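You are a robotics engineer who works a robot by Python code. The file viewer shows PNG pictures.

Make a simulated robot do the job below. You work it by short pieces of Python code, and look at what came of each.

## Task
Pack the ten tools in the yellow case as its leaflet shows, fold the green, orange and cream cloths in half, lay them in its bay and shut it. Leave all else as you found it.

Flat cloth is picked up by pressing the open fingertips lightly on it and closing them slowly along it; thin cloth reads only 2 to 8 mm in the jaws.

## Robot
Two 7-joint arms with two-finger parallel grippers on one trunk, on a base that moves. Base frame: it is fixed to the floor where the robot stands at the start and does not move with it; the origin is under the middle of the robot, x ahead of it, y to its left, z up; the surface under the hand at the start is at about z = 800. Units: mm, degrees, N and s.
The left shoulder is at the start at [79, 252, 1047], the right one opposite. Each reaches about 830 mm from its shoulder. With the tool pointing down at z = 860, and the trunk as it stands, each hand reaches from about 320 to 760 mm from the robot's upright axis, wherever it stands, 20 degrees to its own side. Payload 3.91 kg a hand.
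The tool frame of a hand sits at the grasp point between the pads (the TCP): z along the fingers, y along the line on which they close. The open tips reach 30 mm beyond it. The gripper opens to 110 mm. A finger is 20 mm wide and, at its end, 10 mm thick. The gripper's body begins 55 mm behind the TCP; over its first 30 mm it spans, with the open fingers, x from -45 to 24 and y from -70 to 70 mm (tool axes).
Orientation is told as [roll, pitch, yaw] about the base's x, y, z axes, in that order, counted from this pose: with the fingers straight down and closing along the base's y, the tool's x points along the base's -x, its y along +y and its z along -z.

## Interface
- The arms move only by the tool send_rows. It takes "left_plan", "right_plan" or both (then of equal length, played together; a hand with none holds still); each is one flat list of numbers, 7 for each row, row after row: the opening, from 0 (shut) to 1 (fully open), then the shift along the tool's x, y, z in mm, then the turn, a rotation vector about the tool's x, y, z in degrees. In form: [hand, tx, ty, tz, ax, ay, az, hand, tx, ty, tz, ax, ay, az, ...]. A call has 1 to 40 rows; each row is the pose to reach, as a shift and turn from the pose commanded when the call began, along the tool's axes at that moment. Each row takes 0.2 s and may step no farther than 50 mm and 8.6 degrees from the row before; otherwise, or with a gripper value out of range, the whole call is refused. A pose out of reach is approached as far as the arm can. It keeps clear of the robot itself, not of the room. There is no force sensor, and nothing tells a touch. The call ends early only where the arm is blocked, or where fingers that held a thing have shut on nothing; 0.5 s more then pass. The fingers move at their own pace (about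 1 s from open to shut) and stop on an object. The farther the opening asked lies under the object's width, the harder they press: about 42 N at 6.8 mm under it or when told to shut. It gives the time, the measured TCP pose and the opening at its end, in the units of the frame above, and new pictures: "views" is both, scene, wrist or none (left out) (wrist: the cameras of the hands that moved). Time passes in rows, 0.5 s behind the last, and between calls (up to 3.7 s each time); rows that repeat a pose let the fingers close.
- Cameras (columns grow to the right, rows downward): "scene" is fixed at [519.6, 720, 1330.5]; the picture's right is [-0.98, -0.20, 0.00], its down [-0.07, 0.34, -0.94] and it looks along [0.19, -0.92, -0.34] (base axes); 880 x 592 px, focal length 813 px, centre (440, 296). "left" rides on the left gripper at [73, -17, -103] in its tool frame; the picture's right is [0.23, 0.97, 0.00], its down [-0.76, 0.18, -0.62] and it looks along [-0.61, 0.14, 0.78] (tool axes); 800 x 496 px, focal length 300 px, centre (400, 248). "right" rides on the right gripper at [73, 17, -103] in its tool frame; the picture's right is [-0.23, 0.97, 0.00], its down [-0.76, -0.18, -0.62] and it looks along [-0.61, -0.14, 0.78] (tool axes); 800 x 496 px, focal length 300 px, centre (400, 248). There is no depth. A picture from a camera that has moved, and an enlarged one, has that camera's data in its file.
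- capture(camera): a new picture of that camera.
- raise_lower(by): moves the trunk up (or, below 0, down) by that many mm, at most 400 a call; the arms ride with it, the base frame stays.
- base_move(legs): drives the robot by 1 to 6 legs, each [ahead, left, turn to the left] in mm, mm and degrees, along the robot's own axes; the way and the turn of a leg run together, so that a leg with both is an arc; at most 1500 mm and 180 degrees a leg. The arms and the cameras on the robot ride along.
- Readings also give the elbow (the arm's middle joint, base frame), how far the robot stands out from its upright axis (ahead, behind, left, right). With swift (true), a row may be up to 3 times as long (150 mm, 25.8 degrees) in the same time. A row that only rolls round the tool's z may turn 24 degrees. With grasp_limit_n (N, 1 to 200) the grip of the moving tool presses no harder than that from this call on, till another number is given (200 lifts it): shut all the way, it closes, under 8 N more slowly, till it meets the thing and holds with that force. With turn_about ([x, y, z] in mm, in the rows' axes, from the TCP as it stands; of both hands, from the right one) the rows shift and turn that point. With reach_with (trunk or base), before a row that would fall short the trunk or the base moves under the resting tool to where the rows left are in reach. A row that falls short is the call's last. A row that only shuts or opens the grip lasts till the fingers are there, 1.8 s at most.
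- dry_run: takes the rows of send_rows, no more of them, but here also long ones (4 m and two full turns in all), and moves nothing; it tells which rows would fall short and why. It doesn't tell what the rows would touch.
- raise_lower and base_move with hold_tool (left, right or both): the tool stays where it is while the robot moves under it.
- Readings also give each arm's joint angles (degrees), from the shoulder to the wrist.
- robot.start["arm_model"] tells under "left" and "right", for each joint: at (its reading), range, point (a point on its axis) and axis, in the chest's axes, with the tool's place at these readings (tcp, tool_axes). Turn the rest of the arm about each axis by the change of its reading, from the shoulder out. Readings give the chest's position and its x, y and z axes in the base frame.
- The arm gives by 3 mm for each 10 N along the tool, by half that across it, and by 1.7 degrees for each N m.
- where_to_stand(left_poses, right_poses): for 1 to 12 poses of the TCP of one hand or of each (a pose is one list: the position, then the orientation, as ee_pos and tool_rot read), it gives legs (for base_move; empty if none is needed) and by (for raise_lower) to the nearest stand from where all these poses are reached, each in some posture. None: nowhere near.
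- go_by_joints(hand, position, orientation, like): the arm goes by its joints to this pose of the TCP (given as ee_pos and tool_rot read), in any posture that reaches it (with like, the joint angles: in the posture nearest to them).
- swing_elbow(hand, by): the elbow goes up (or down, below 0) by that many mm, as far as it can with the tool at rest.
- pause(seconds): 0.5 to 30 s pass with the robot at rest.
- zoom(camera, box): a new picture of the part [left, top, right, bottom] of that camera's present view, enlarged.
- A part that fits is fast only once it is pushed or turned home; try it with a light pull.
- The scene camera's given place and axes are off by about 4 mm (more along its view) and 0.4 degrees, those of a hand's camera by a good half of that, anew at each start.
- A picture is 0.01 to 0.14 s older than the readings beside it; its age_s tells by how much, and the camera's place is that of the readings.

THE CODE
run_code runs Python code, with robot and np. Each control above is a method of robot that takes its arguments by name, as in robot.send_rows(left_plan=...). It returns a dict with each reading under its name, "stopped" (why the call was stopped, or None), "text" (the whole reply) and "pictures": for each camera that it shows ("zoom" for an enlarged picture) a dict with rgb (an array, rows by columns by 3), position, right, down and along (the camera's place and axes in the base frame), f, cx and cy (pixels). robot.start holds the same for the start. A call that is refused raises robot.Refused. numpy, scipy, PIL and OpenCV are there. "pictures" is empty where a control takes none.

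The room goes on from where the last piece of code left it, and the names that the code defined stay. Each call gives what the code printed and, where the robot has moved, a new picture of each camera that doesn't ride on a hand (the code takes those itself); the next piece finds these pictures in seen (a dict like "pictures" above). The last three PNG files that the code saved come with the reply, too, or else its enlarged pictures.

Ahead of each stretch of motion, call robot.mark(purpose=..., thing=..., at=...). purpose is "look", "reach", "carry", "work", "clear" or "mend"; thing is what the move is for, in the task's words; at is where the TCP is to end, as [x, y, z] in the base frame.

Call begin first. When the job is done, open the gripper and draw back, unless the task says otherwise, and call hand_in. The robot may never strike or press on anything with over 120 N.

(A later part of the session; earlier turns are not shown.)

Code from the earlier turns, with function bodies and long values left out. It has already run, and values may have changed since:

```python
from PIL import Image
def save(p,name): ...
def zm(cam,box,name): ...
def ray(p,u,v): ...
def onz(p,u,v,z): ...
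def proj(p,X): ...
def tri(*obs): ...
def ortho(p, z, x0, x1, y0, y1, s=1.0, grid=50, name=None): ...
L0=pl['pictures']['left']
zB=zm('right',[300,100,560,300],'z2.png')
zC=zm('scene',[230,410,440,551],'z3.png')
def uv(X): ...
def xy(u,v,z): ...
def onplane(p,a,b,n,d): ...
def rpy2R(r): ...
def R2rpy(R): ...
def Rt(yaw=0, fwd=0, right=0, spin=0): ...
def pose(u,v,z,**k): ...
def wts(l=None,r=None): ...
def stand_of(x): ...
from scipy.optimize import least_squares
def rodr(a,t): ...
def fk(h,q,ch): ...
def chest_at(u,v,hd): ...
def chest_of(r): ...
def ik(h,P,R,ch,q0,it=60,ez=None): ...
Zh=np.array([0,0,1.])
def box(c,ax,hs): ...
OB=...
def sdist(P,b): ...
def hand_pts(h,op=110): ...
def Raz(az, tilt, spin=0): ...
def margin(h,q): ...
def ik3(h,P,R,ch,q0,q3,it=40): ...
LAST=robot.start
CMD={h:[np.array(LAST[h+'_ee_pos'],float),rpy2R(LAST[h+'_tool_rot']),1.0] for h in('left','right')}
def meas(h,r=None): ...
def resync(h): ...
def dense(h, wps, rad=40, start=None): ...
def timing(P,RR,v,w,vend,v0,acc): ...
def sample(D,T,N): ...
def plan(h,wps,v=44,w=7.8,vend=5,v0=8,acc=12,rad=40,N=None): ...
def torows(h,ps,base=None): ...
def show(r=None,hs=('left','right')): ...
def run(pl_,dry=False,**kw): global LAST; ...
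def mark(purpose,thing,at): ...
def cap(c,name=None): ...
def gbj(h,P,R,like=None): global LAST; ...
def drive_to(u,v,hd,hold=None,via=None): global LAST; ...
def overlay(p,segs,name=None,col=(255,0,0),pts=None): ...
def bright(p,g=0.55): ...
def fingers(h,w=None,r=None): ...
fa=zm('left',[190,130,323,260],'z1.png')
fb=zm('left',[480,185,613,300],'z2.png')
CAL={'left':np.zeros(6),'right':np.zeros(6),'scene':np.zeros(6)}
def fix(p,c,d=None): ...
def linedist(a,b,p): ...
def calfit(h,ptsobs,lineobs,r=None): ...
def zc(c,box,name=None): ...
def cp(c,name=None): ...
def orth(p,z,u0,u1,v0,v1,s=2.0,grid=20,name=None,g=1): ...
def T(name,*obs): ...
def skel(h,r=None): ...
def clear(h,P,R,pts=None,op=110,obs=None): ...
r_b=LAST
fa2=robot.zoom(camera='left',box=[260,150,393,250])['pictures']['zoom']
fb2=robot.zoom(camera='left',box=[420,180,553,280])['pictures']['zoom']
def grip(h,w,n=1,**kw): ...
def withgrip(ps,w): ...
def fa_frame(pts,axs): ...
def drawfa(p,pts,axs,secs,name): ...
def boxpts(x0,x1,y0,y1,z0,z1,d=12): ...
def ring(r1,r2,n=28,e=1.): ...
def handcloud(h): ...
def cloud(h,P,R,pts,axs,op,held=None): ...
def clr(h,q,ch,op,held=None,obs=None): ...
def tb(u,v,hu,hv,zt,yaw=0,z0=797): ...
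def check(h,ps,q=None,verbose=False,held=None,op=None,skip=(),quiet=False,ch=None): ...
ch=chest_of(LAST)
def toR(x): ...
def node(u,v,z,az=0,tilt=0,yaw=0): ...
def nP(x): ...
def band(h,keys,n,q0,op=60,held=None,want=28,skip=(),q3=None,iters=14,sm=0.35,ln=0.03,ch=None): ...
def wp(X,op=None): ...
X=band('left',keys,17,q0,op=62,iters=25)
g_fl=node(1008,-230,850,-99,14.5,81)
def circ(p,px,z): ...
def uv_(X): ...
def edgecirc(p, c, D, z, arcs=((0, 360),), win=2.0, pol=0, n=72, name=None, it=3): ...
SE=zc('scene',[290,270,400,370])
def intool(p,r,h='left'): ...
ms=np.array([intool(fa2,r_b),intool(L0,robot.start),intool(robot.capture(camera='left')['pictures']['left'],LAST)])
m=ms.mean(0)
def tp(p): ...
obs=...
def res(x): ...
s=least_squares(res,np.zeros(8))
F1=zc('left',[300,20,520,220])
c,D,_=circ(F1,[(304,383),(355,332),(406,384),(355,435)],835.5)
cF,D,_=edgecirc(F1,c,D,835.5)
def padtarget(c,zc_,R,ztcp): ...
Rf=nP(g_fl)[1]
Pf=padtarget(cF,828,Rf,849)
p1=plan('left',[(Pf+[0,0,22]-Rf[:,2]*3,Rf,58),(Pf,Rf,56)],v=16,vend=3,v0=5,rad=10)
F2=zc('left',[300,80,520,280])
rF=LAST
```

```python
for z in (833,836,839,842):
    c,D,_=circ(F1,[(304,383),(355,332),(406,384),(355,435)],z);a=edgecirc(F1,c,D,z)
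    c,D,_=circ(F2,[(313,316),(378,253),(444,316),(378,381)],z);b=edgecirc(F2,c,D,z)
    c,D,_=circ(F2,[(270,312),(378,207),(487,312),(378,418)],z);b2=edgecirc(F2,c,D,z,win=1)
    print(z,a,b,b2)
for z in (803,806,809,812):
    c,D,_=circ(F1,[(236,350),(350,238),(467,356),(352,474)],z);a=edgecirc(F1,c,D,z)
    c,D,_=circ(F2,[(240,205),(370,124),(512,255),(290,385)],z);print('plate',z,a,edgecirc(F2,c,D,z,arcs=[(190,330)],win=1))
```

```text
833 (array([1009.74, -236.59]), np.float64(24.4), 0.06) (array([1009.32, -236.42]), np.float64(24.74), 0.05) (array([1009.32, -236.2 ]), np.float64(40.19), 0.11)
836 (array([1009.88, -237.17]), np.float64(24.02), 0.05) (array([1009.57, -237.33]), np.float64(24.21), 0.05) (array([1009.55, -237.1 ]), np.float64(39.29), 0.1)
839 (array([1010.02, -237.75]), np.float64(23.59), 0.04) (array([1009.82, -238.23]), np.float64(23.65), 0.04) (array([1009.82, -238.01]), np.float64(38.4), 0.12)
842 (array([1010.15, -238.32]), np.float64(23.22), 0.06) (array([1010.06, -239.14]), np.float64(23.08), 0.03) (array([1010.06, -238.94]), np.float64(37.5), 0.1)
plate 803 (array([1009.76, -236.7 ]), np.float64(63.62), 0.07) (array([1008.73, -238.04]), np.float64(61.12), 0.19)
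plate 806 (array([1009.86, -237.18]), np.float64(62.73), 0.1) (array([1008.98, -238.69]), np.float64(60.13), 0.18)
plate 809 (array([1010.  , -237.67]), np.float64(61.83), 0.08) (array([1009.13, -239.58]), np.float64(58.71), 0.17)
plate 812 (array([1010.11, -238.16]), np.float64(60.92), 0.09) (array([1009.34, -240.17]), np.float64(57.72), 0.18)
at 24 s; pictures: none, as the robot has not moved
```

```python
def hold_frame(h,c,zb,r=None):
    P,R=meas(h,r);return R.T@(xy(c[0],c[1],zb)-P),R.T@Zh
def cylpts(o,ax,D,H):
    a=np.cross(ax,[0,1,0]);a/=np.linalg.norm(a);b=np.cross(ax,a);x,y=ring(D/2,D/2,12)
    return np.vstack([o+np.outer(x,a)+np.outer(y,b)+ax*z for z in(0,H)])
oF,aF=hold_frame('left',(1009.6,-237.5),794.5,rF);print(oF.round(1),aF.round(3))
for q in[(278,298),(416,290)]:
    d=uv_(onz(F1,*q,807))[:2]-[1009.9,-237.3];print('hole angle',np.degrees(np.arctan2(d[1],d[0])))
heldF=cylpts(oF,aF,63,13)
for az in(-70,-55,-40,-25):
    R=Raz(az,14.5,180);P=xy(766,-344.5,804)-R@oF
    q,e,pts=ik3('left',P,R,ch,[130,10,-95,90,-80,80,50],-95);print(az,clr('left',q,ch,55),q.round(),e)
```

```text
[-8.4  0.1 54.6] [ 0.252  0.    -0.968]
hole angle -38.032402058568024
hole angle -128.30564639491348
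-70 (9.3, 'lidL') [127.  15. -95. 102. -97.  74.  41.] 0.00014158743400923226
-55 (15.9, 'lidL') [127.  13. -95. 102. -99.  77.  58.] 0.00026202583469426215
-40 (22.3, 'lidL') [ 127.   11.  -95.  102. -101.   81.   74.] 0.005641045302244678
-25 (22.6, 'lidL') [ 127.    9.  -95.  100. -101.   85.   89.] 0.00013830624521616068
at 24 s; pictures: none, as the robot has not moved
```

```python
OB['black']=tb(768,-225,19,40,863)
OB['rimL']=tb(665,-160,154,3,832);OB['rimF']=tb(514,-370,3,214,832);OB['rimB']=tb(817,-370,3,214,832)
Rpf=Raz(-50,14.5,180);Ppf=xy(766,-344.5,804)-Rpf@oF;print(uv(Ppf))
npf=node(*uv(Ppf),-50,14.5,130)
q0=np.array(LAST['left_joint angles'])
keys=[node(1010,-229,885,-99,14.5,81),X[14],X[12],X[10],X[8],X[6]+[0,0,0,0,0,5],node(750,-130,1000,-60,12,110),node(725,-240,960,-50,14,125),npf+[-3,0,45,0,0,0]]
X2=band('left',keys,19,q0,op=38,held=heldF,iters=25,want=29);print(X2.round())
p1=plan('left',wp(X2)+[(Ppf+[0,0,30],Rpf)],v=40,rad=15)
q=check('left',p1,verbose=True,held=heldF,op=38)
```

```text
[ 762.5 -340.2  858.9]
[[1010. -229.  885.   -2.   14.   81.]
 [1011. -202.  925.   -4.   12.   81.]
 [1009. -174.  960.   -6.   11.   81.]
 [1002. -147.  988.   -6.   11.   81.]
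 [ 987. -124. 1012.   -6.   11.   82.]
 [ 964. -106. 1032.   -5.   12.   84.]
 [ 937.  -93. 1046.   -3.   12.   87.]
 [ 907.  -85. 1055.   -1.   13.   90.]
 [ 875.  -83. 1059.    1.   13.   92.]
 [ 844.  -88. 1058.    3.   14.   95.]
 [ 816. -101. 1052.    5.   14.   98.]
 [ 794. -120. 1042.    6.   14.  102.]
 [ 778. -145. 1029.    8.   14.  107.]
 [ 766. -175. 1012.    9.   14.  111.]
 [ 759. -208.  994.    9.   14.  115.]
 [ 756. -243.  973.    9.   14.  119.]
 [ 755. -277.  951.   10.   13.  123.]
 [ 757. -310.  928.    9.   12.  127.]
 [ 760. -340.  904.    9.   11.  130.]]
0 [1010.5 -230.7  862.2] (19.1, 'leaflet') 0.0 [121  24 -86  60 -83  81 -42] [ 828.9   60.3 1038.9]
1 [1010.1 -226.6  885.9] (20.3, 'lidback') 0.0 [123  25 -86  60 -82  83 -42] [ 829.2   63.  1050.6]
2 [1010.4 -208.4  915.6] (25.2, 'leaflet') 0.0 [126  26 -85  60 -81  88 -42] [ 828.9   70.9 1066.1]
3 [1009.5 -185.   945.8] (26.0, 'leaflet') 0.0 [129  28 -85  61 -79  93 -43] [ 827.8   83.4 1081. ]
4 [1005.2 -160.   974.4] (31.1, 'lidback') 0.0 [131  31 -84  63 -77  97 -43] [ 825.6  101.4 1093.5]
5 [ 993.8 -135.  1001. ] (24.5, 'lidback') 0.0 [134  35 -83  67 -76 100 -41] [ 821.3  126.6 1103.4]
6 [ 973.  -113.  1024.1] (30.5, 'leaflet') 0.0 [136  41 -82  75 -74 101 -35] [ 813.9  157.2 1110.5]
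7 [ 943.9  -96.1 1042.1] (29.9, 'lidback') 0.0 [137  46 -80  85 -72 101 -28] [ 803.8  187.7 1115.1]
8 [ 908.9  -86.1 1053.6] (29.3, 'lidL') 0.0 [139  51 -79  95 -71 100 -18] [ 792.8  213.4 1118. ]
9 [ 871.1  -84.5 1058.3] (29.4, 'lidL') 0.0 [141  54 -78 105 -70  98  -8] [ 783.8  230.4 1120.7]
10 [ 834.   -92.9 1055.9] (28.5, 'lidL') 0.0 [142  54 -78 114 -70  96   3] [ 780.1  235.3 1124.7]
11 [ 802.8 -112.3 1046.3] (25.3, 'lidL') 0.0 [143  53 -79 120 -72  93  15] [ 783.6  225.8 1130.2]
12 [ 781.2 -140.1 1031.4] (29.4, 'lidL') 0.0 [143  48 -80 124 -75  90  27] [ 792.6  203.1 1135.6]
13 [ 767.9 -171.5 1014.2] (27.7, 'lidL') 0.0 [142  43 -82 125 -78  87  37] [ 802.8  172.3 1139. ]
14 [ 760.2 -204.2  995.8] (39.0, 'lidL') 0.0 [141  37 -85 123 -82  85  45] [ 811.2  137.8 1139.1]
15 [ 756.5 -237.   976.5] (53.0, 'lidL') 0.0 [140  31 -87 120 -86  83  51] [ 816.8  102.5 1135.8]
16 [ 755.6 -269.5  956.2] (37.9, 'black') 0.0 [138  25 -89 116 -89  82  56] [ 819.2   67.7 1129.2]
17 [ 756.6 -301.1  934.6] (19.2, 'black') 0.0 [136  19 -92 110 -91  81  60] [ 818.7   34.3 1119.8]
18 [ 758.4 -326.7  914.9] (30.2, 'lidL') 0.0 [134  15 -93 105 -93  80  62] [ 815.9    7.  1109.8]
19 [ 760.5 -340.   899.1] (22.6, 'rimB') 0.0 [133  12 -94 102 -94  79  63] [ 813.9   -7.2 1101.2]
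20 [ 762.5 -340.2  888.9] (17.1, 'rimB') 0.0 [132  12 -95 102 -95  78  63] [ 814.8   -7.3 1095.7]
rows 21 min clear ((17.1, 'rimB'), 20) max err 0.0 min margin 14 end q [132, 12, -95, 102, -95, 78, 63] elbow [ 814.8   -7.3 1095.7]
at 24 s; pictures: none, as the robot has not moved
```

```python
mark('carry','the flange',Ppf)
run({'left':p1})
C4=zc('left',[230,0,630,300]);save(bright(C4,.6),'z1.png');r4=LAST
orth(C4,821.5,680,830,-410,-280,6,grid=10,name='a.png',g=.6)
L6=cp('left');save(bright(L6,.6),'l1.png')
```

```text
left uv [ 762.7 -340.2  888.8] err [ 0.2 -0.  -0.1] 0.1 grip 38.5 q [133, 12, -96, 102, -94, 77, 63] elbow [ 813.7   -7.6 1100.9]
at 28 s; pictures: scene, z1.png, a.png, l1.png
```

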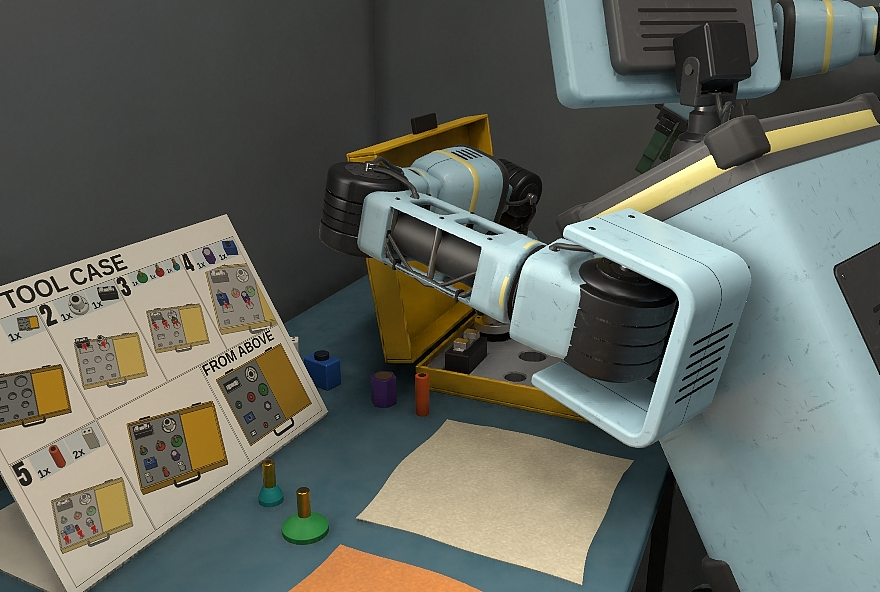

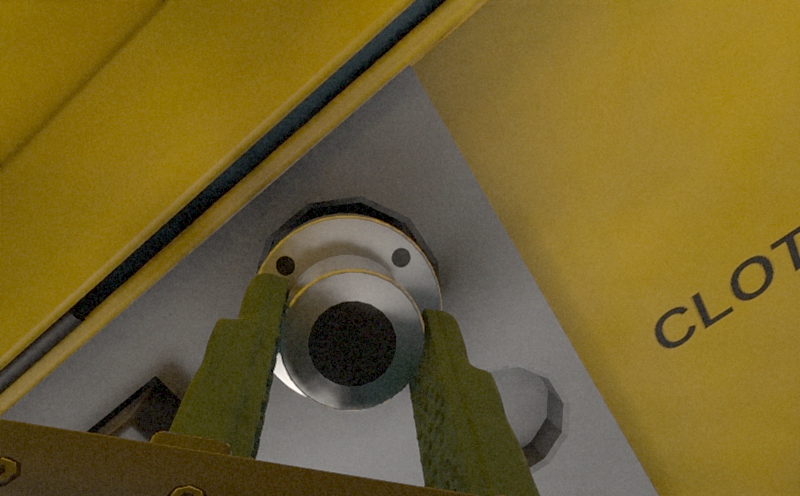

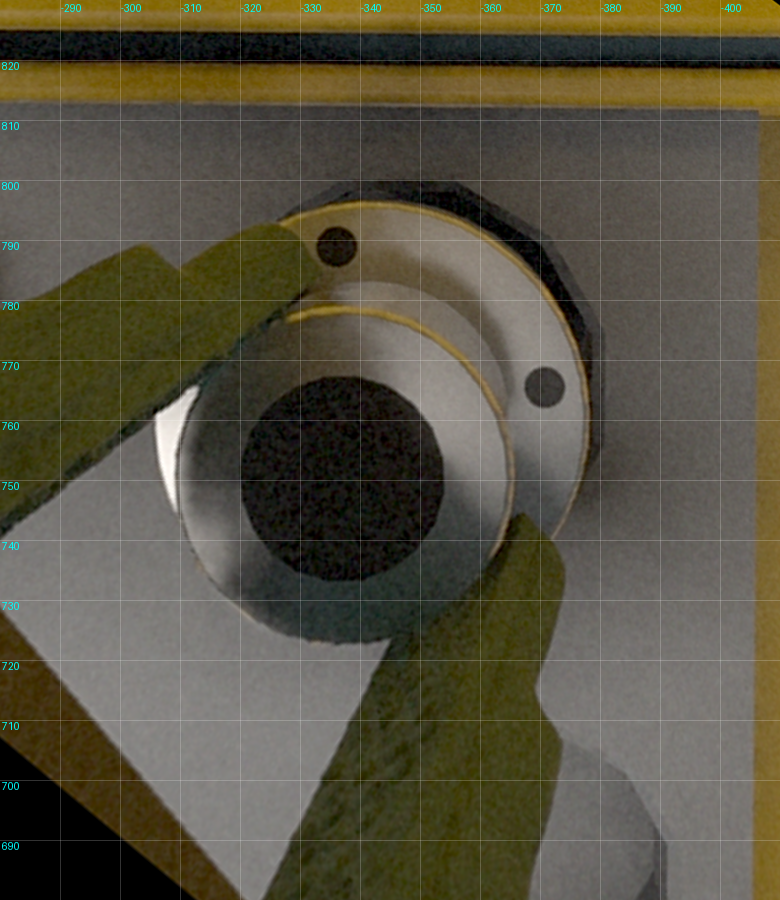

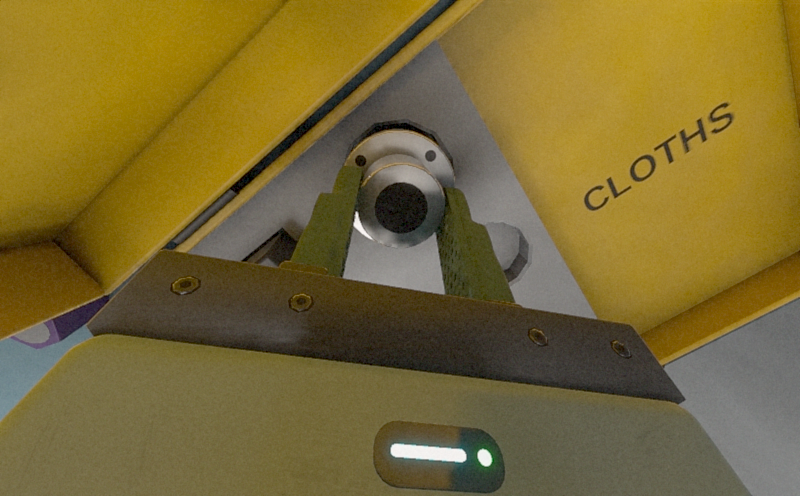

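```python
orth(zB,820,660,830,-415,-170,5,grid=10,name='a.png',g=.5)
C5=zc('left',[330,60,490,200])
orth(C5,821.5,740,820,-410,-320,10,grid=5,name='b.png',g=.45)
print(uv(C5['position']))
orth(zB,820,525,665,-415,-170,5,grid=10,name='c.png',g=.5)
```

```text
[ 802.5 -362.7 1006.6]
at 28 s; pictures: a.png, b.png, c.png
```

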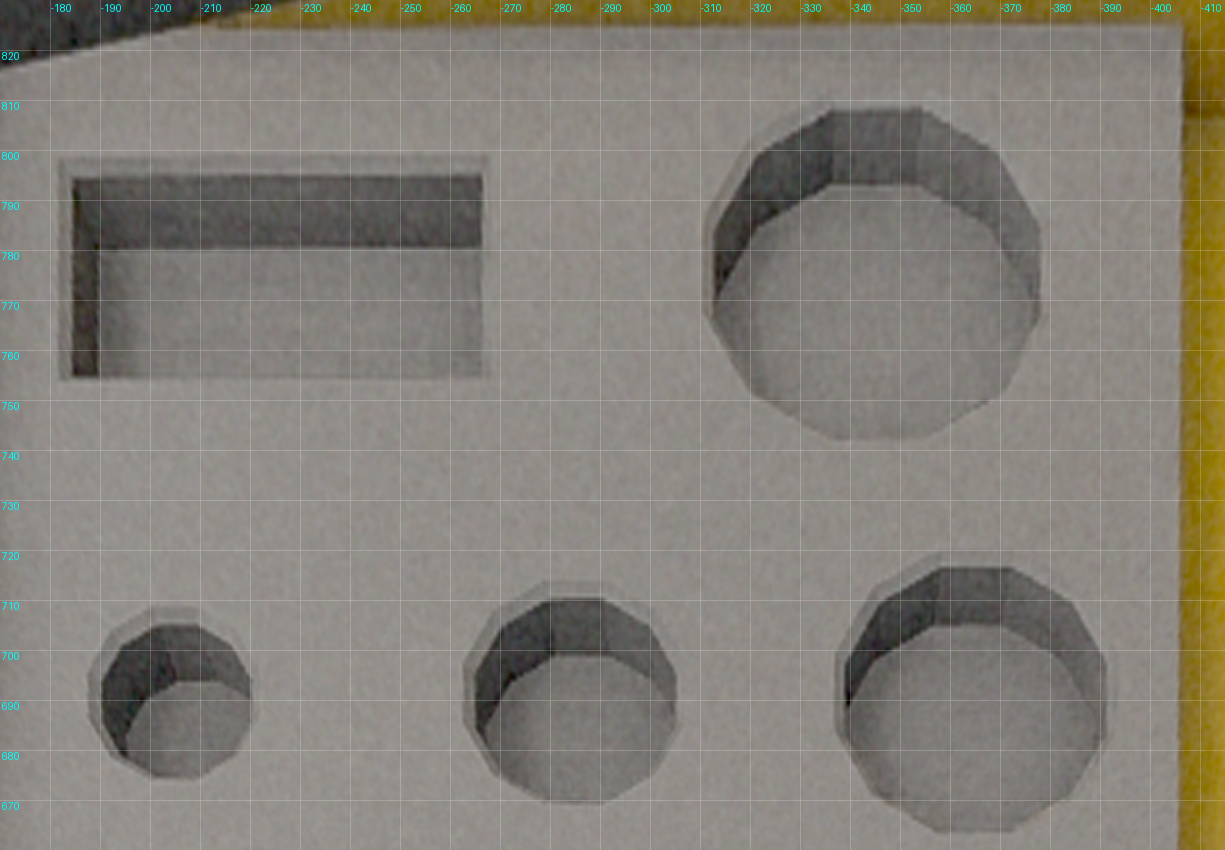

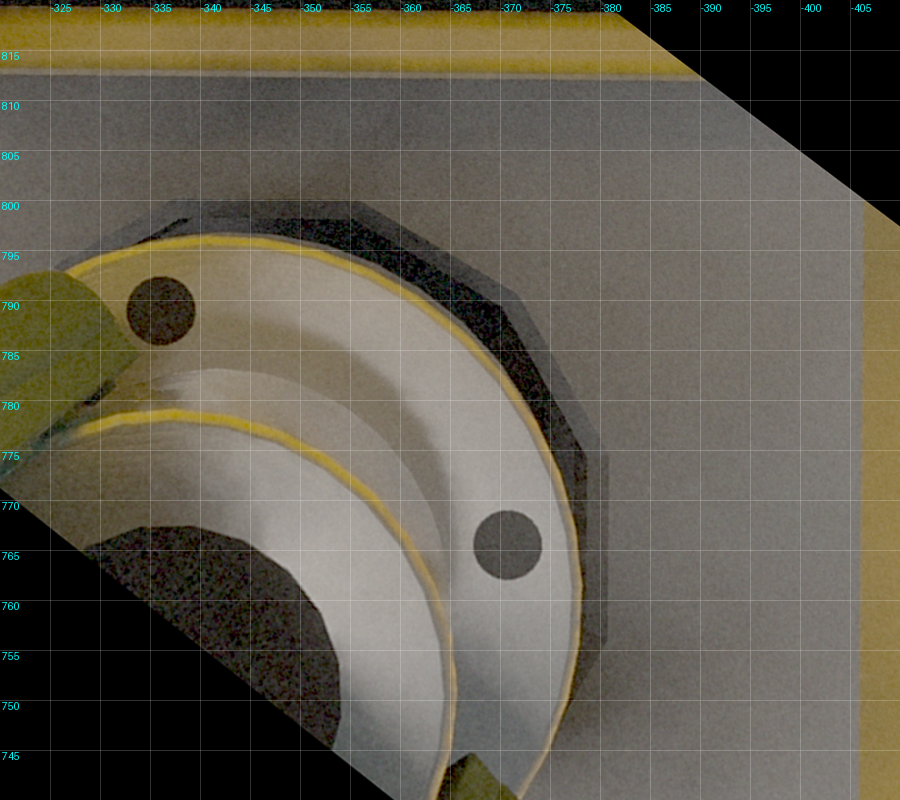

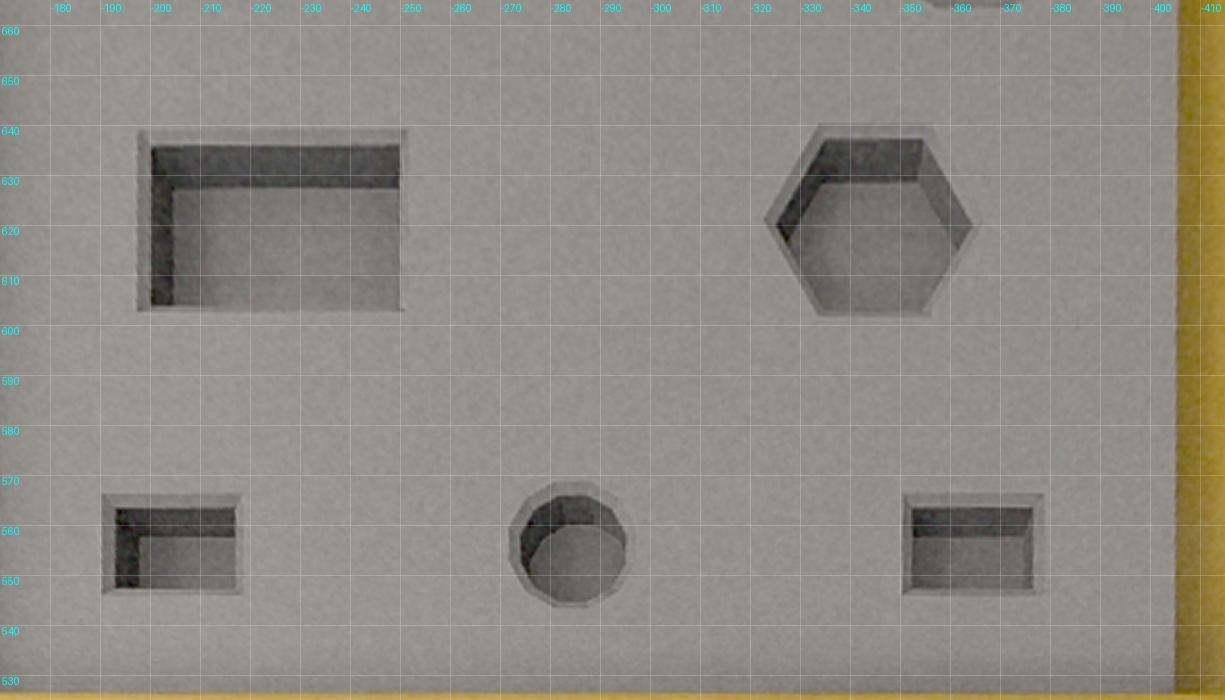

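```python
zt=837+(meas('left')[0][2]-meas('left',rF)[0][2])
c,D,_=circ(C4,[(309,343),(352,301),(396,343),(352,386)],zt);cn,D,_=edgecirc(C4,c,D,zt);print(cn,D)
d=np.array([765.3,-346.1])-cn;print(d)
P0=CMD['left'][0]+xy(d[0],d[1],0);Pe=P0.copy();Pe[2]=858
p1=plan('left',[(P0-[0,0,5],Rpf),(Pe,Rpf)],v=8,vend=3,v0=4,rad=2)
run({'left':p1})
C6=zc('left',[230,0,630,300]);save(bright(C6,.6),'z1.png')
SC=zc('scene',[400,290,550,391]);save(bright(SC,.6),'z2.png')
```

```text
[ 765.8  -344.63] 24.01
[-0.5  -1.47]
left uv [ 761.4 -341.9  859.1] err [-0.6 -0.1  1.1] 0.2 grip 38.5 q [130, 12, -98, 102, -98, 75, 64] elbow [ 815.6  -11.6 1084.1]
at 30 s; pictures: scene, z1.png, z2.png
```

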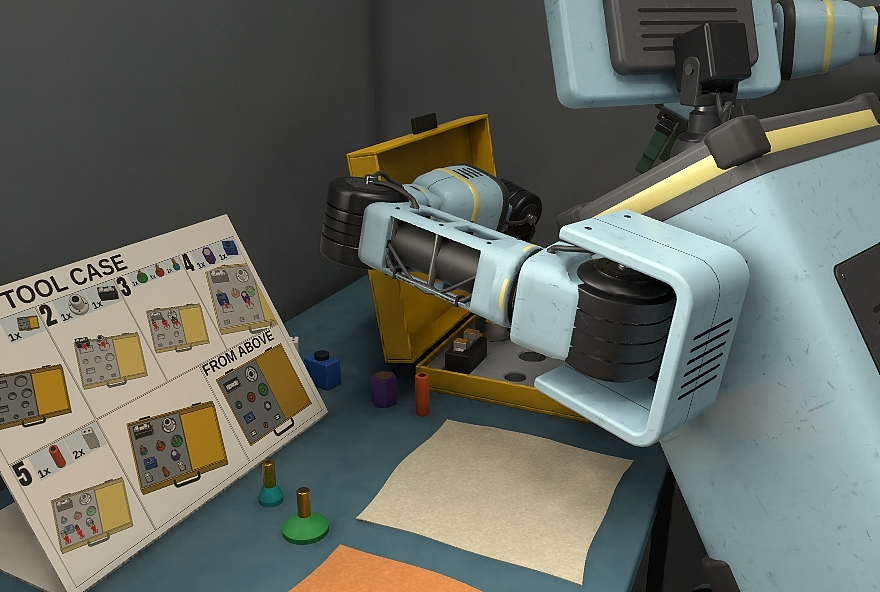

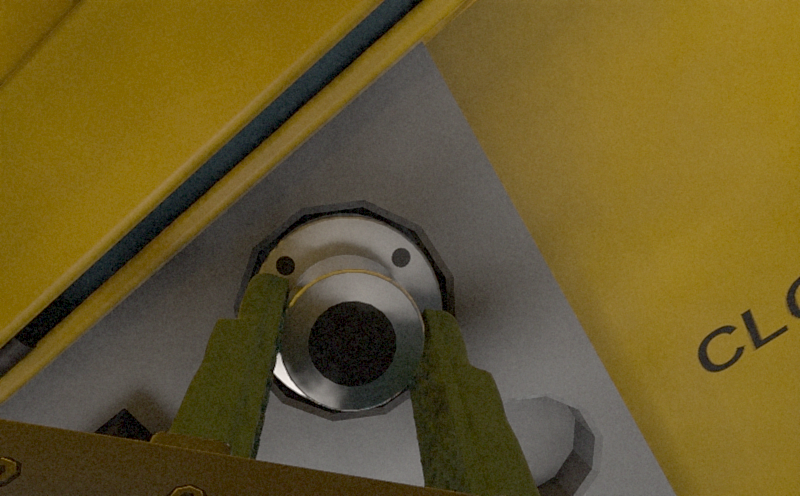

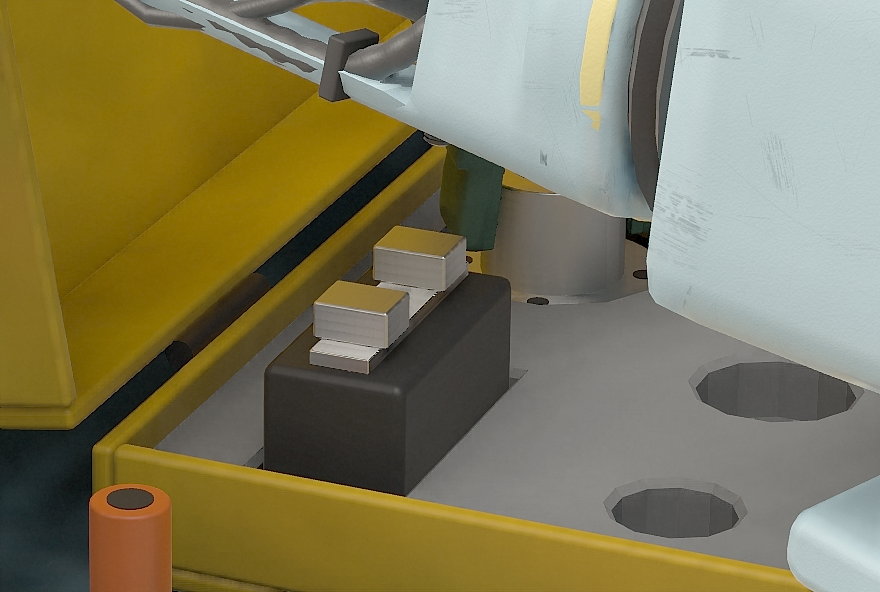

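```python
OB['flange']=tb(766,-346,20,20,847)
OB['teal']=tb(851,165,8,8,846)
mark('clear','the flange',CMD['left'][0]+[0,0,45])
grip('left',52)
Rg=Rt(yaw=105)
p1=plan('left',[(CMD['left'][0]+xy(-6,6,55),Rpf,52),(xy(730,-230,945),Rt(yaw=122,fwd=5,right=5),45),(xy(745,60,945),Rt(yaw=110),36),(xy(784.6,197.4,925),Rg,36),(xy(784.6,197.4,893),Rg,36)],v=46,rad=40)
q=check('left',p1,skip=['flange'])
mark('reach','the green tool',xy(784.6,197.4,853))
```

```text
left uv [ 761.7 -341.8  858. ] err [-0.3 -0.1  0. ] 0.22 grip 51.5 q [130, 12, -99, 102, -98, 75, 64] elbow [ 815.6  -11.6 1084.1]
rows 17 min clear ((19.6, 'rimB'), 0) max err 0.0 min margin 2 end q [137, 106, -94, 132, -86, 100, -26] elbow [ 562.6  405.2 1030. ]
at 30 s; pictures: scene
```

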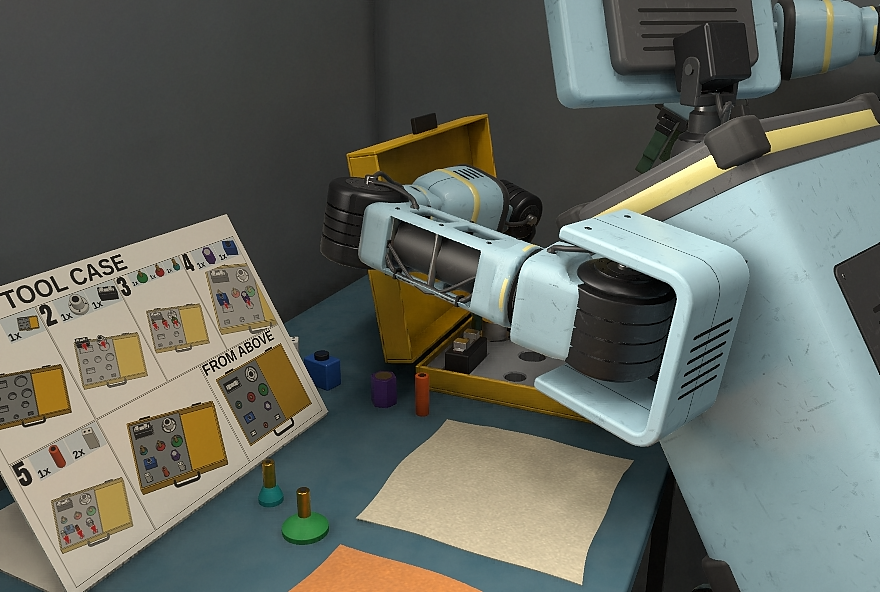

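```python
p1=plan('left',[(CMD['left'][0]+xy(-6,6,55),Rpf,52),(xy(738,-200,940),Rt(yaw=120,fwd=4,right=4),45),(xy(795,30,935),Rt(yaw=110),36),(xy(784.6,197.4,925),Rg,36),(xy(784.6,197.4,893),Rg,36)],v=46,rad=50)
q=check('left',p1,skip=['flange']);print(run({'left':p1},dry=True))
_,out=check('left',p1,skip=['flange'],quiet=True)
assert min(out)[0][0]>12
run({'left':p1})
G3=zc('left',[300,20,520,220]);save(bright(G3,.7),'z1.png')
```

```text
rows 17 min clear ((18.9, 'lidL'), 7) max err 0.0 min margin 10 end q [138, 106, -94, 132, -87, 100, -26] elbow [ 562.8  405.  1028.6]
every row is in reach
left uv [784.5 198.3 893.2] err [0.1 1.  0.2] 0.0 grip 37.4 q [137, 106, -94, 132, -86, 100, -26] elbow [ 562.7  405.1 1029. ]
at 34 s; pictures: scene, z1.png
```

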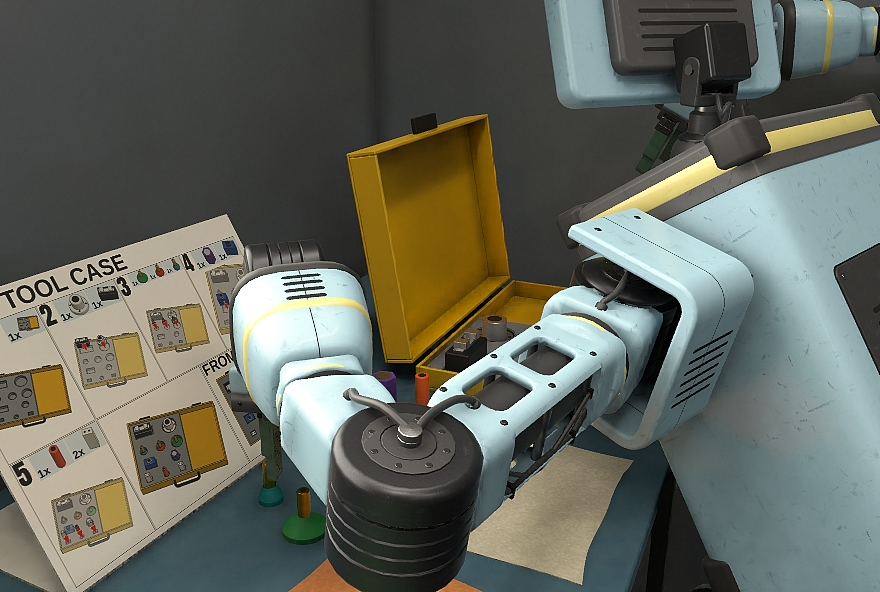

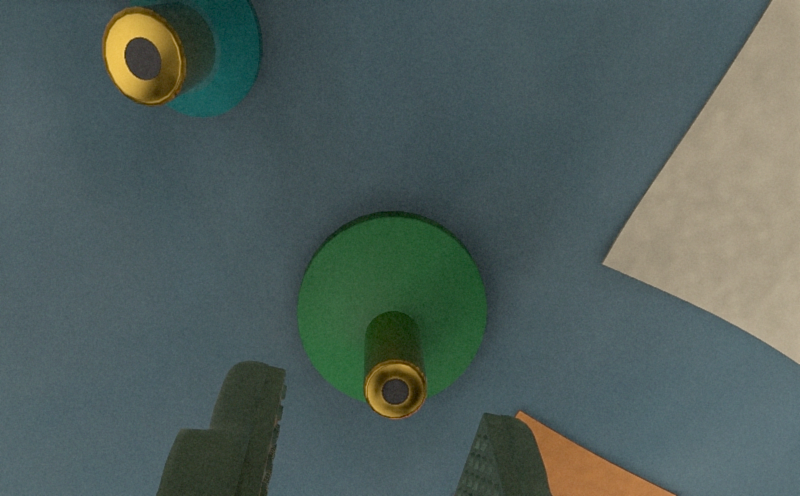

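```python
for z in (798,801,804):
    c,D,_=circ(G3,[(298,312),(392,217),(487,312),(345,391)],z);print('disc',z,edgecirc(G3,c,D,z,arcs=[(-30,70),(140,240)],win=1,name='z1.png'))
for z in (842,845,848):
    c,D,_=circ(G3,[(382,391),(395,379),(409,391),(395,404)],z);print('hole',z,edgecirc(G3,c,D,z,win=1))
print(uv(G3['position']))
c=onz(zC,316,497,803);print('scene disc',(416-216)/zC['f']*((c-zC['position'])@zC['along']))
n_=np.array(zC['position'])-c;n_[2]=0;n_/=np.linalg.norm(n_);c=onz(zC,306,337,845)
print([uv(onplane(zC,*q,n_,c@n_+o)) for q,o in[((306,337),0),((314,546),24.7),((314,565),24.7),((312,454),6.7)]])
```

```text
disc 798 (array([779.89, 196.53]), np.float64(51.03), 0.09)
disc 801 (array([780.48, 195.62]), np.float64(50.26), 0.08)
disc 804 (array([781.05, 194.68]), np.float64(49.45), 0.06)
hole 842 (array([779.82, 196.73]), np.float64(6.1), 0.05)
hole 845 (array([780.59, 195.48]), np.float64(5.98), 0.05)
hole 848 (array([781.33, 194.26]), np.float64(5.86), 0.04)
[818.8 133.6 996.4]
scene disc 50.65749564734491
[array([783.4, 197.8, 845. ]), array([770.5, 219. , 800.5]), array([770.8, 219.1, 794.9]), array([780. , 203.6, 815. ])]
at 34 s; pictures: z1.png
```

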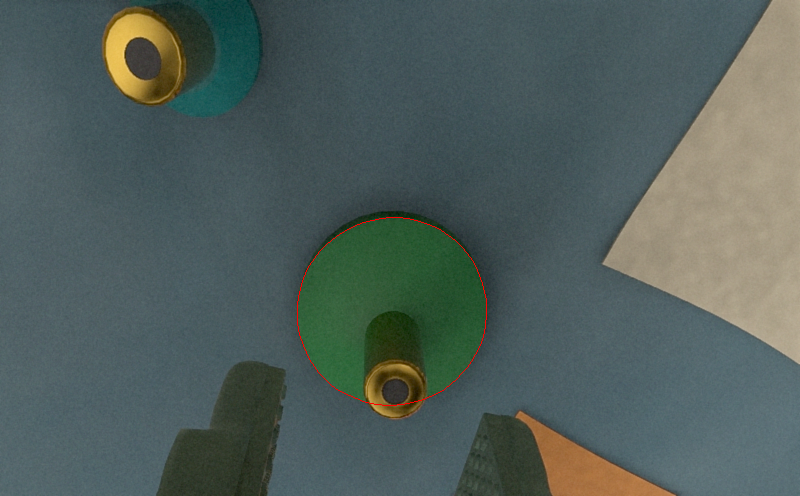

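```python
Pg=xy(780.6,195.3,851.5)
p1=plan('left',[(Pg+[0,0,24],Rg,32),(Pg,Rg,30)],v=18,vend=3,v0=5,rad=10)
run({'left':withgrip(p1+[p1[-1]],0)})
G4=zc('left',[300,80,520,280]);save(bright(G4,.7),'z1.png');rG=LAST
```

```text
left uv [780.6 195.5 852. ] err [0.  0.2 0.5] 0.0 grip 8.3 q [136, 108, -101, 134, -92, 93, -26] elbow [ 555.2  406.4 1026. ]
at 36 s; pictures: scene, z1.png
```

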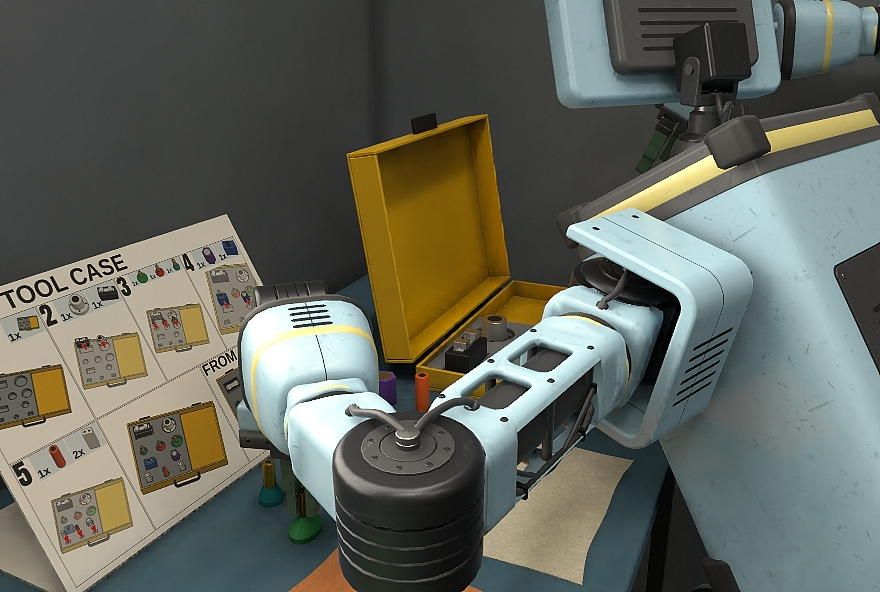

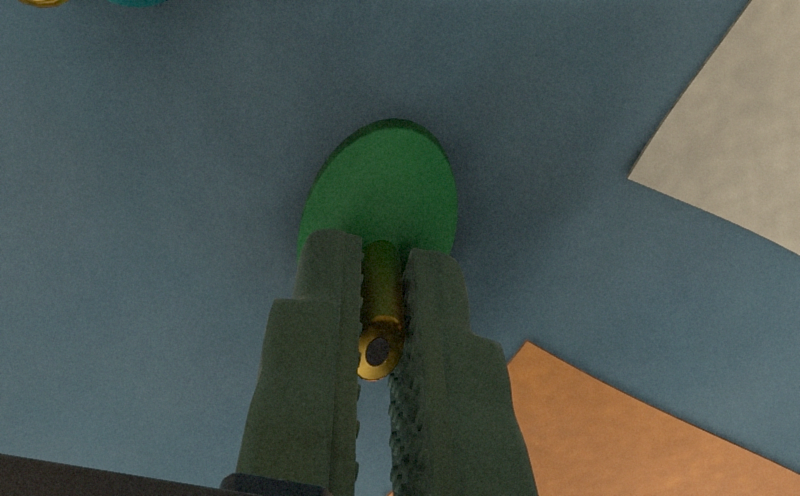

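```python
mark('mend','the green tool',CMD['left'][0])
r=grip('left',0,n=2,grasp_limit_n=10);print(r['text'])
G4=zc('left',[300,80,520,280]);save(bright(G4,.7),'z1.png');rG=LAST
```

```text
left uv [780.6 195.6 851.9] err [0.1 0.3 0.4] 0.0 grip 8.6 q [136, 108, -101, 134, -92, 93, -26] elbow [ 555.2  406.4 1026. ]
clock: 36.6
left_ee_pos: [804.3, 27.6, 851.9]
left_tool_rot: [0.0, 0.0, 92.9]
left_grip_width: 8.6
left_joint angles: [135.7, 107.6, -101.1, 133.5, -92.1, 93.2, -26.3]
left_elbow: [628.1, 281.0, 1026.0]
right_ee_pos: [431.5, -667.8, 1100.1]
right_tool_rot: [0.0, -25.0, -20.6]
right_grip_width: 110.2
right_joint angles: [50.1, 134.3, 9.8, 129.0, 131.8, -60.5, 22.1]
right_elbow: [49.0, -612.9, 1280.9]
left joints allow a turn about the tool's z of: [140.0, -190.0]
trunk travel left (down, up): [-309.0, 205.0]
robot x, y, heading: [293.2, -192.5, -34.2]
stands out: [420.0, 310.0, 640.0, 570.0]
chest position: [344.2, -225.6, 1058.0]
chest axes: [[0.69, -0.4745, -0.5466], [0.5667, 0.8239, 0.0], [0.4504, -0.3097, 0.8374]]
at 37 s; pictures: scene, z1.png
```

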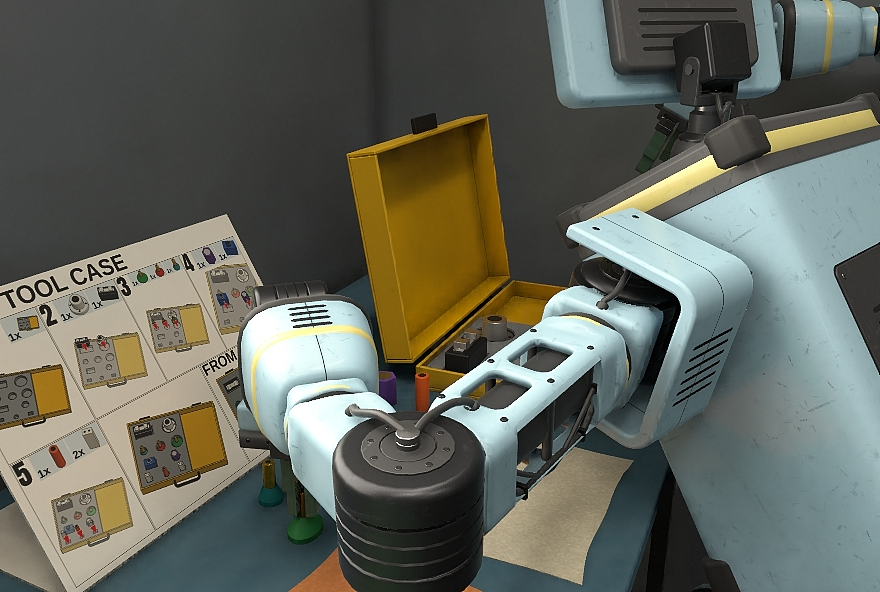

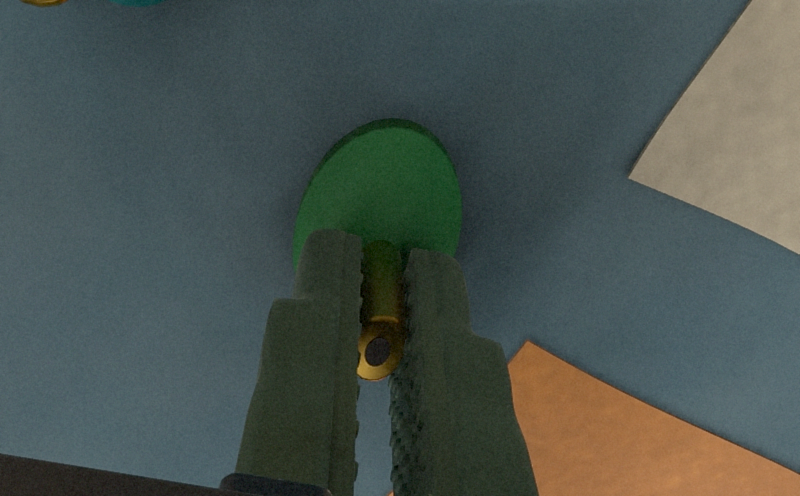

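```python
print('stem',uv(onz(G4,378,351,845.5)),'near rim',uv(onz(G4,393,126,801.5)),np.linalg.norm(uv_(onz(G4,393,126,801.5))[:2]-[780.6,195.4]))
oG,aG=hold_frame('left',(780.6,195.4),795.5,rG);heldG=cylpts(oG,aG,50,8);print(oG)
Rpg=Rt(yaw=112);Ppg=xy(682.3,-366,804.2)-Rpg@oG
p1=plan('left',[(xy(780.6,195.3,915),Rg),(xy(785,60,945),Rt(yaw=107)),(xy(700,-180,945),Rt(yaw=110)),(Ppg+[0,0,75],Rpg),(Ppg+[0,0,38],Rpg)],v=46,rad=50)
q,out=check('left',p1,held=heldG,op=10,quiet=True);check('left',p1,held=heldG,op=10);print(run({'left':p1},dry=True))
assert min(out)[0][0]>12
mark('carry','the green tool',Ppg)
run({'left':p1})
C4=zc('left',[260,0,560,260]);save(bright(C4,.6),'z1.png');r4=LAST
orth(C4,821.5,640,730,-415,-320,9,grid=5,name='a.png',g=.6)
```

```text
stem [779.9 195.1 845.5] near rim [788.8 171.6 801.5] 25.163831844144628
[ 0.1649927   0.09140272 56.4       ]
rows 18 min clear ((34.6, 'black'), 10) max err 0.0 min margin 7 end q [136, 0, -96, 93, -78, 84, 47] elbow [ 784.   -75.7 1116. ]
every row is in reach
left uv [ 681.4 -366.   898.3] err [-1.   0.  -0.3] 0.17 grip 10.1 q [135, 0, -95, 93, -78, 84, 47] elbow [ 784.5  -76.1 1114.9]
at 41 s; pictures: scene, z1.png, a.png
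```

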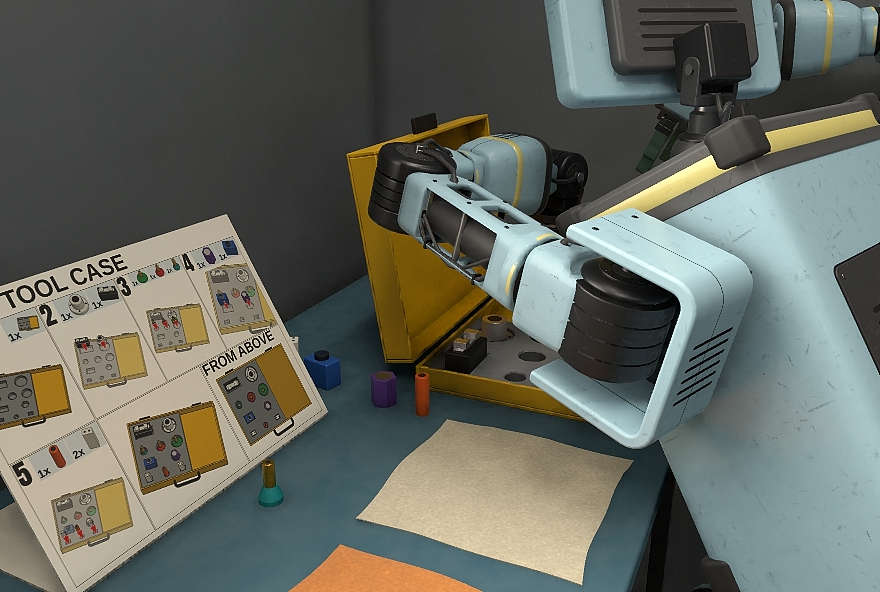

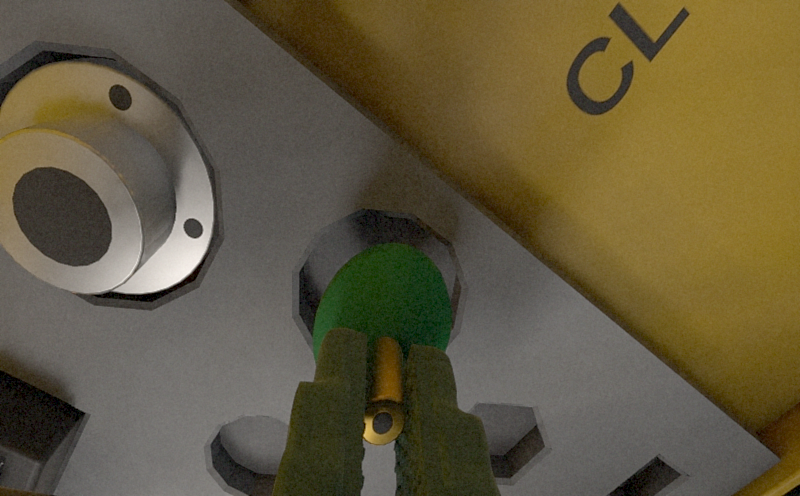

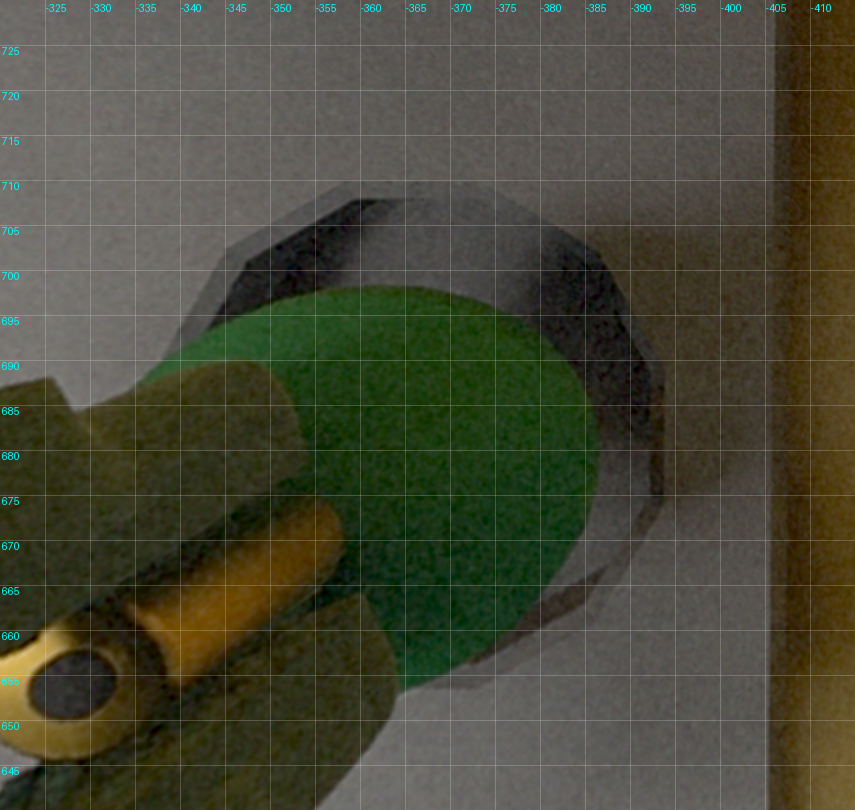

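```python
dz=meas('left')[0][2]-meas('left',rG)[0][2]
print('tcp',uv(meas('left')[0]),'stem',uv(onz(C4,383,423,845.5+dz)),'rim',uv(onz(C4,392,248,801.5+dz)))
def insert(h,d,zend,v=8,R=None):
    R=CMD[h][1] if R is None else R
    P0=CMD[h][0]+xy(d[0],d[1],0);Pe=P0.copy();Pe[2]=zend
    return plan(h,[(P0-[0,0,6],R),(Pe,R)],v=v,vend=3,v0=4,rad=2)
cn=uv_(meas('left')[0]+meas('left')[1]@oG)[:2];d=np.array([681.7,-365.7])-cn;print(d)
run({'left':insert('left',d,859.8,v=10)})
C6=zc('left',[260,0,560,260]);save(bright(C6,.6),'z1.png')
```

```text
tcp [ 681.4 -366.   898.3] stem [ 680.7 -366.3  891.9] rim [ 693.4 -388.6  847.9]
[0.2359853  0.54771931]
left uv [ 682.1 -365.1  860.1] err [-0.4  0.2  0.3] 0.17 grip 10.1 q [132, -1, -98, 94, -82, 81, 48] elbow [ 786.7  -77.8 1094.1]
at 42 s; pictures: scene, z1.png
```

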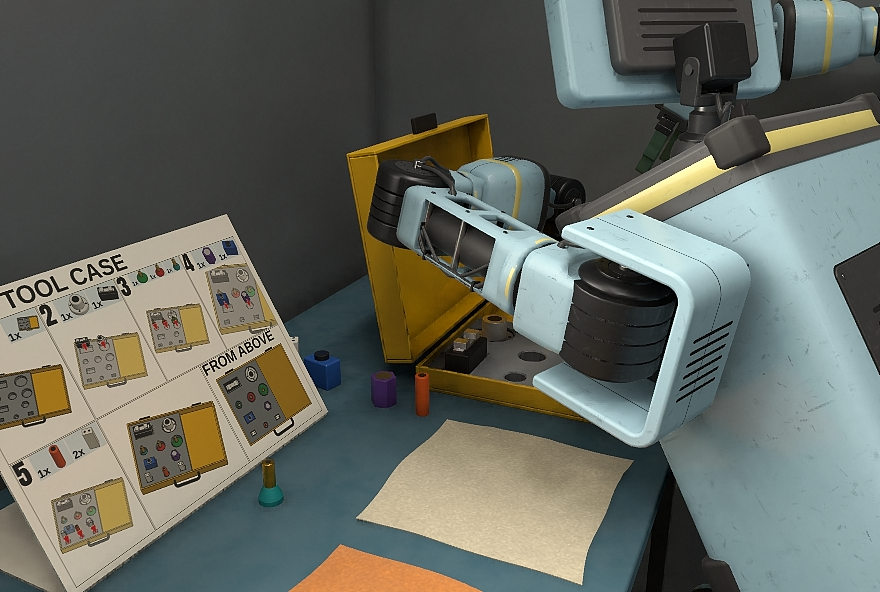

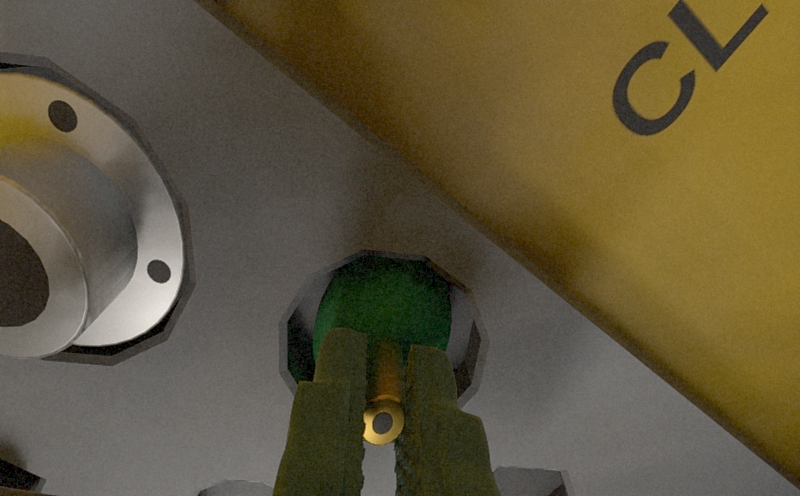

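```python
mark('clear','the green tool',CMD['left'][0]+[0,0,45])
grip('left',30)
C6=zc('left',[260,0,560,260]);save(bright(C6,.6),'z1.png')
OB['green']=tb(682,-366,7,7,855)
OB['white1']=tb(1011,-134,6.5,10.5,850,29);OB['blue']=tb(952,-117,23.5,14.7,846,-12.5)
def gsearch(c,zc_,skip,azs,tilts,spins=(180,),q3=-88,op=30,n=3,q0=[125,40,-88,70,-80,70,20]):
    ch=chest_of(LAST);obs={k:b for k,b in OB.items() if k not in skip};res=[]
    for az in azs:
        for tilt in tilts:
            for spin in spins:
                R=Raz(az,tilt,spin);P=xy(c[0],c[1],zc_)-R[:,2]*20
                qq=np.array(q0,float);qq[6]=np.clip(az+spin-120,-170,170)
                q,e,pts=ik3('left',P,R,ch,qq,q3)
                if e<1:res.append((clr('left',q,ch,op,obs=obs),az,tilt,spin,q.round().astype(int).tolist()))
    res.sort(reverse=True)
    for t in tilts:print([r for r in res if r[2]==t][:n])
gsearch((1065,-123.5),832,['red','white1'],range(-120,61,15),(0,6,12,18,24,30),n=2)
```

```text
left uv [ 682.  -365.2  859.9] err [-0.5  0.2  0.1] 0.17 grip 29.9 q [132, -1, -98, 94, -82, 81, 48] elbow [ 786.7  -77.8 1094.1]
[((-3.1, 'leaflet'), 60, 0, 180, [122, 27, -88, 51, -92, 90, 106]), ((-3.1, 'leaflet'), 45, 0, 180, [122, 27, -88, 51, -92, 90, 91])]
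[((-2.2, 'leaflet'), 0, 6, 180, [122, 31, -88, 60, -96, 87, 52]), ((-2.4, 'leaflet'), -15, 6, 180, [122, 32, -88, 61, -95, 86, 36])]
[((-1.7, 'leaflet'), -30, 12, 180, [121, 37, -88, 69, -97, 79, 25]), ((-2.4, 'leaflet'), -90, 12, 180, [121, 34, -88, 57, -83, 81, -45])]
[((5.2, 'leaflet'), 60, 18, 180, [121, 23, -88, 55, -109, 97, 113]), ((2.9, 'leaflet'), 45, 18, 180, [121, 27, -88, 62, -110, 94, 102])]
[((10.5, 'lidback'), 60, 24, 180, [120, 21, -88, 55, -115, 100, 115]), ((9.5, 'leaflet'), 45, 24, 180, [120, 26, -88, 65, -116, 96, 105])]
[((3.4, 'lidback'), 15, 30, 180, [118, 36, -88, 82, -124, 86, 85]), ((3.1, 'lidL'), 30, 30, 180, [118, 31, -88, 76, -124, 92, 97])]
at 43 s; pictures: scene, z1.png
```

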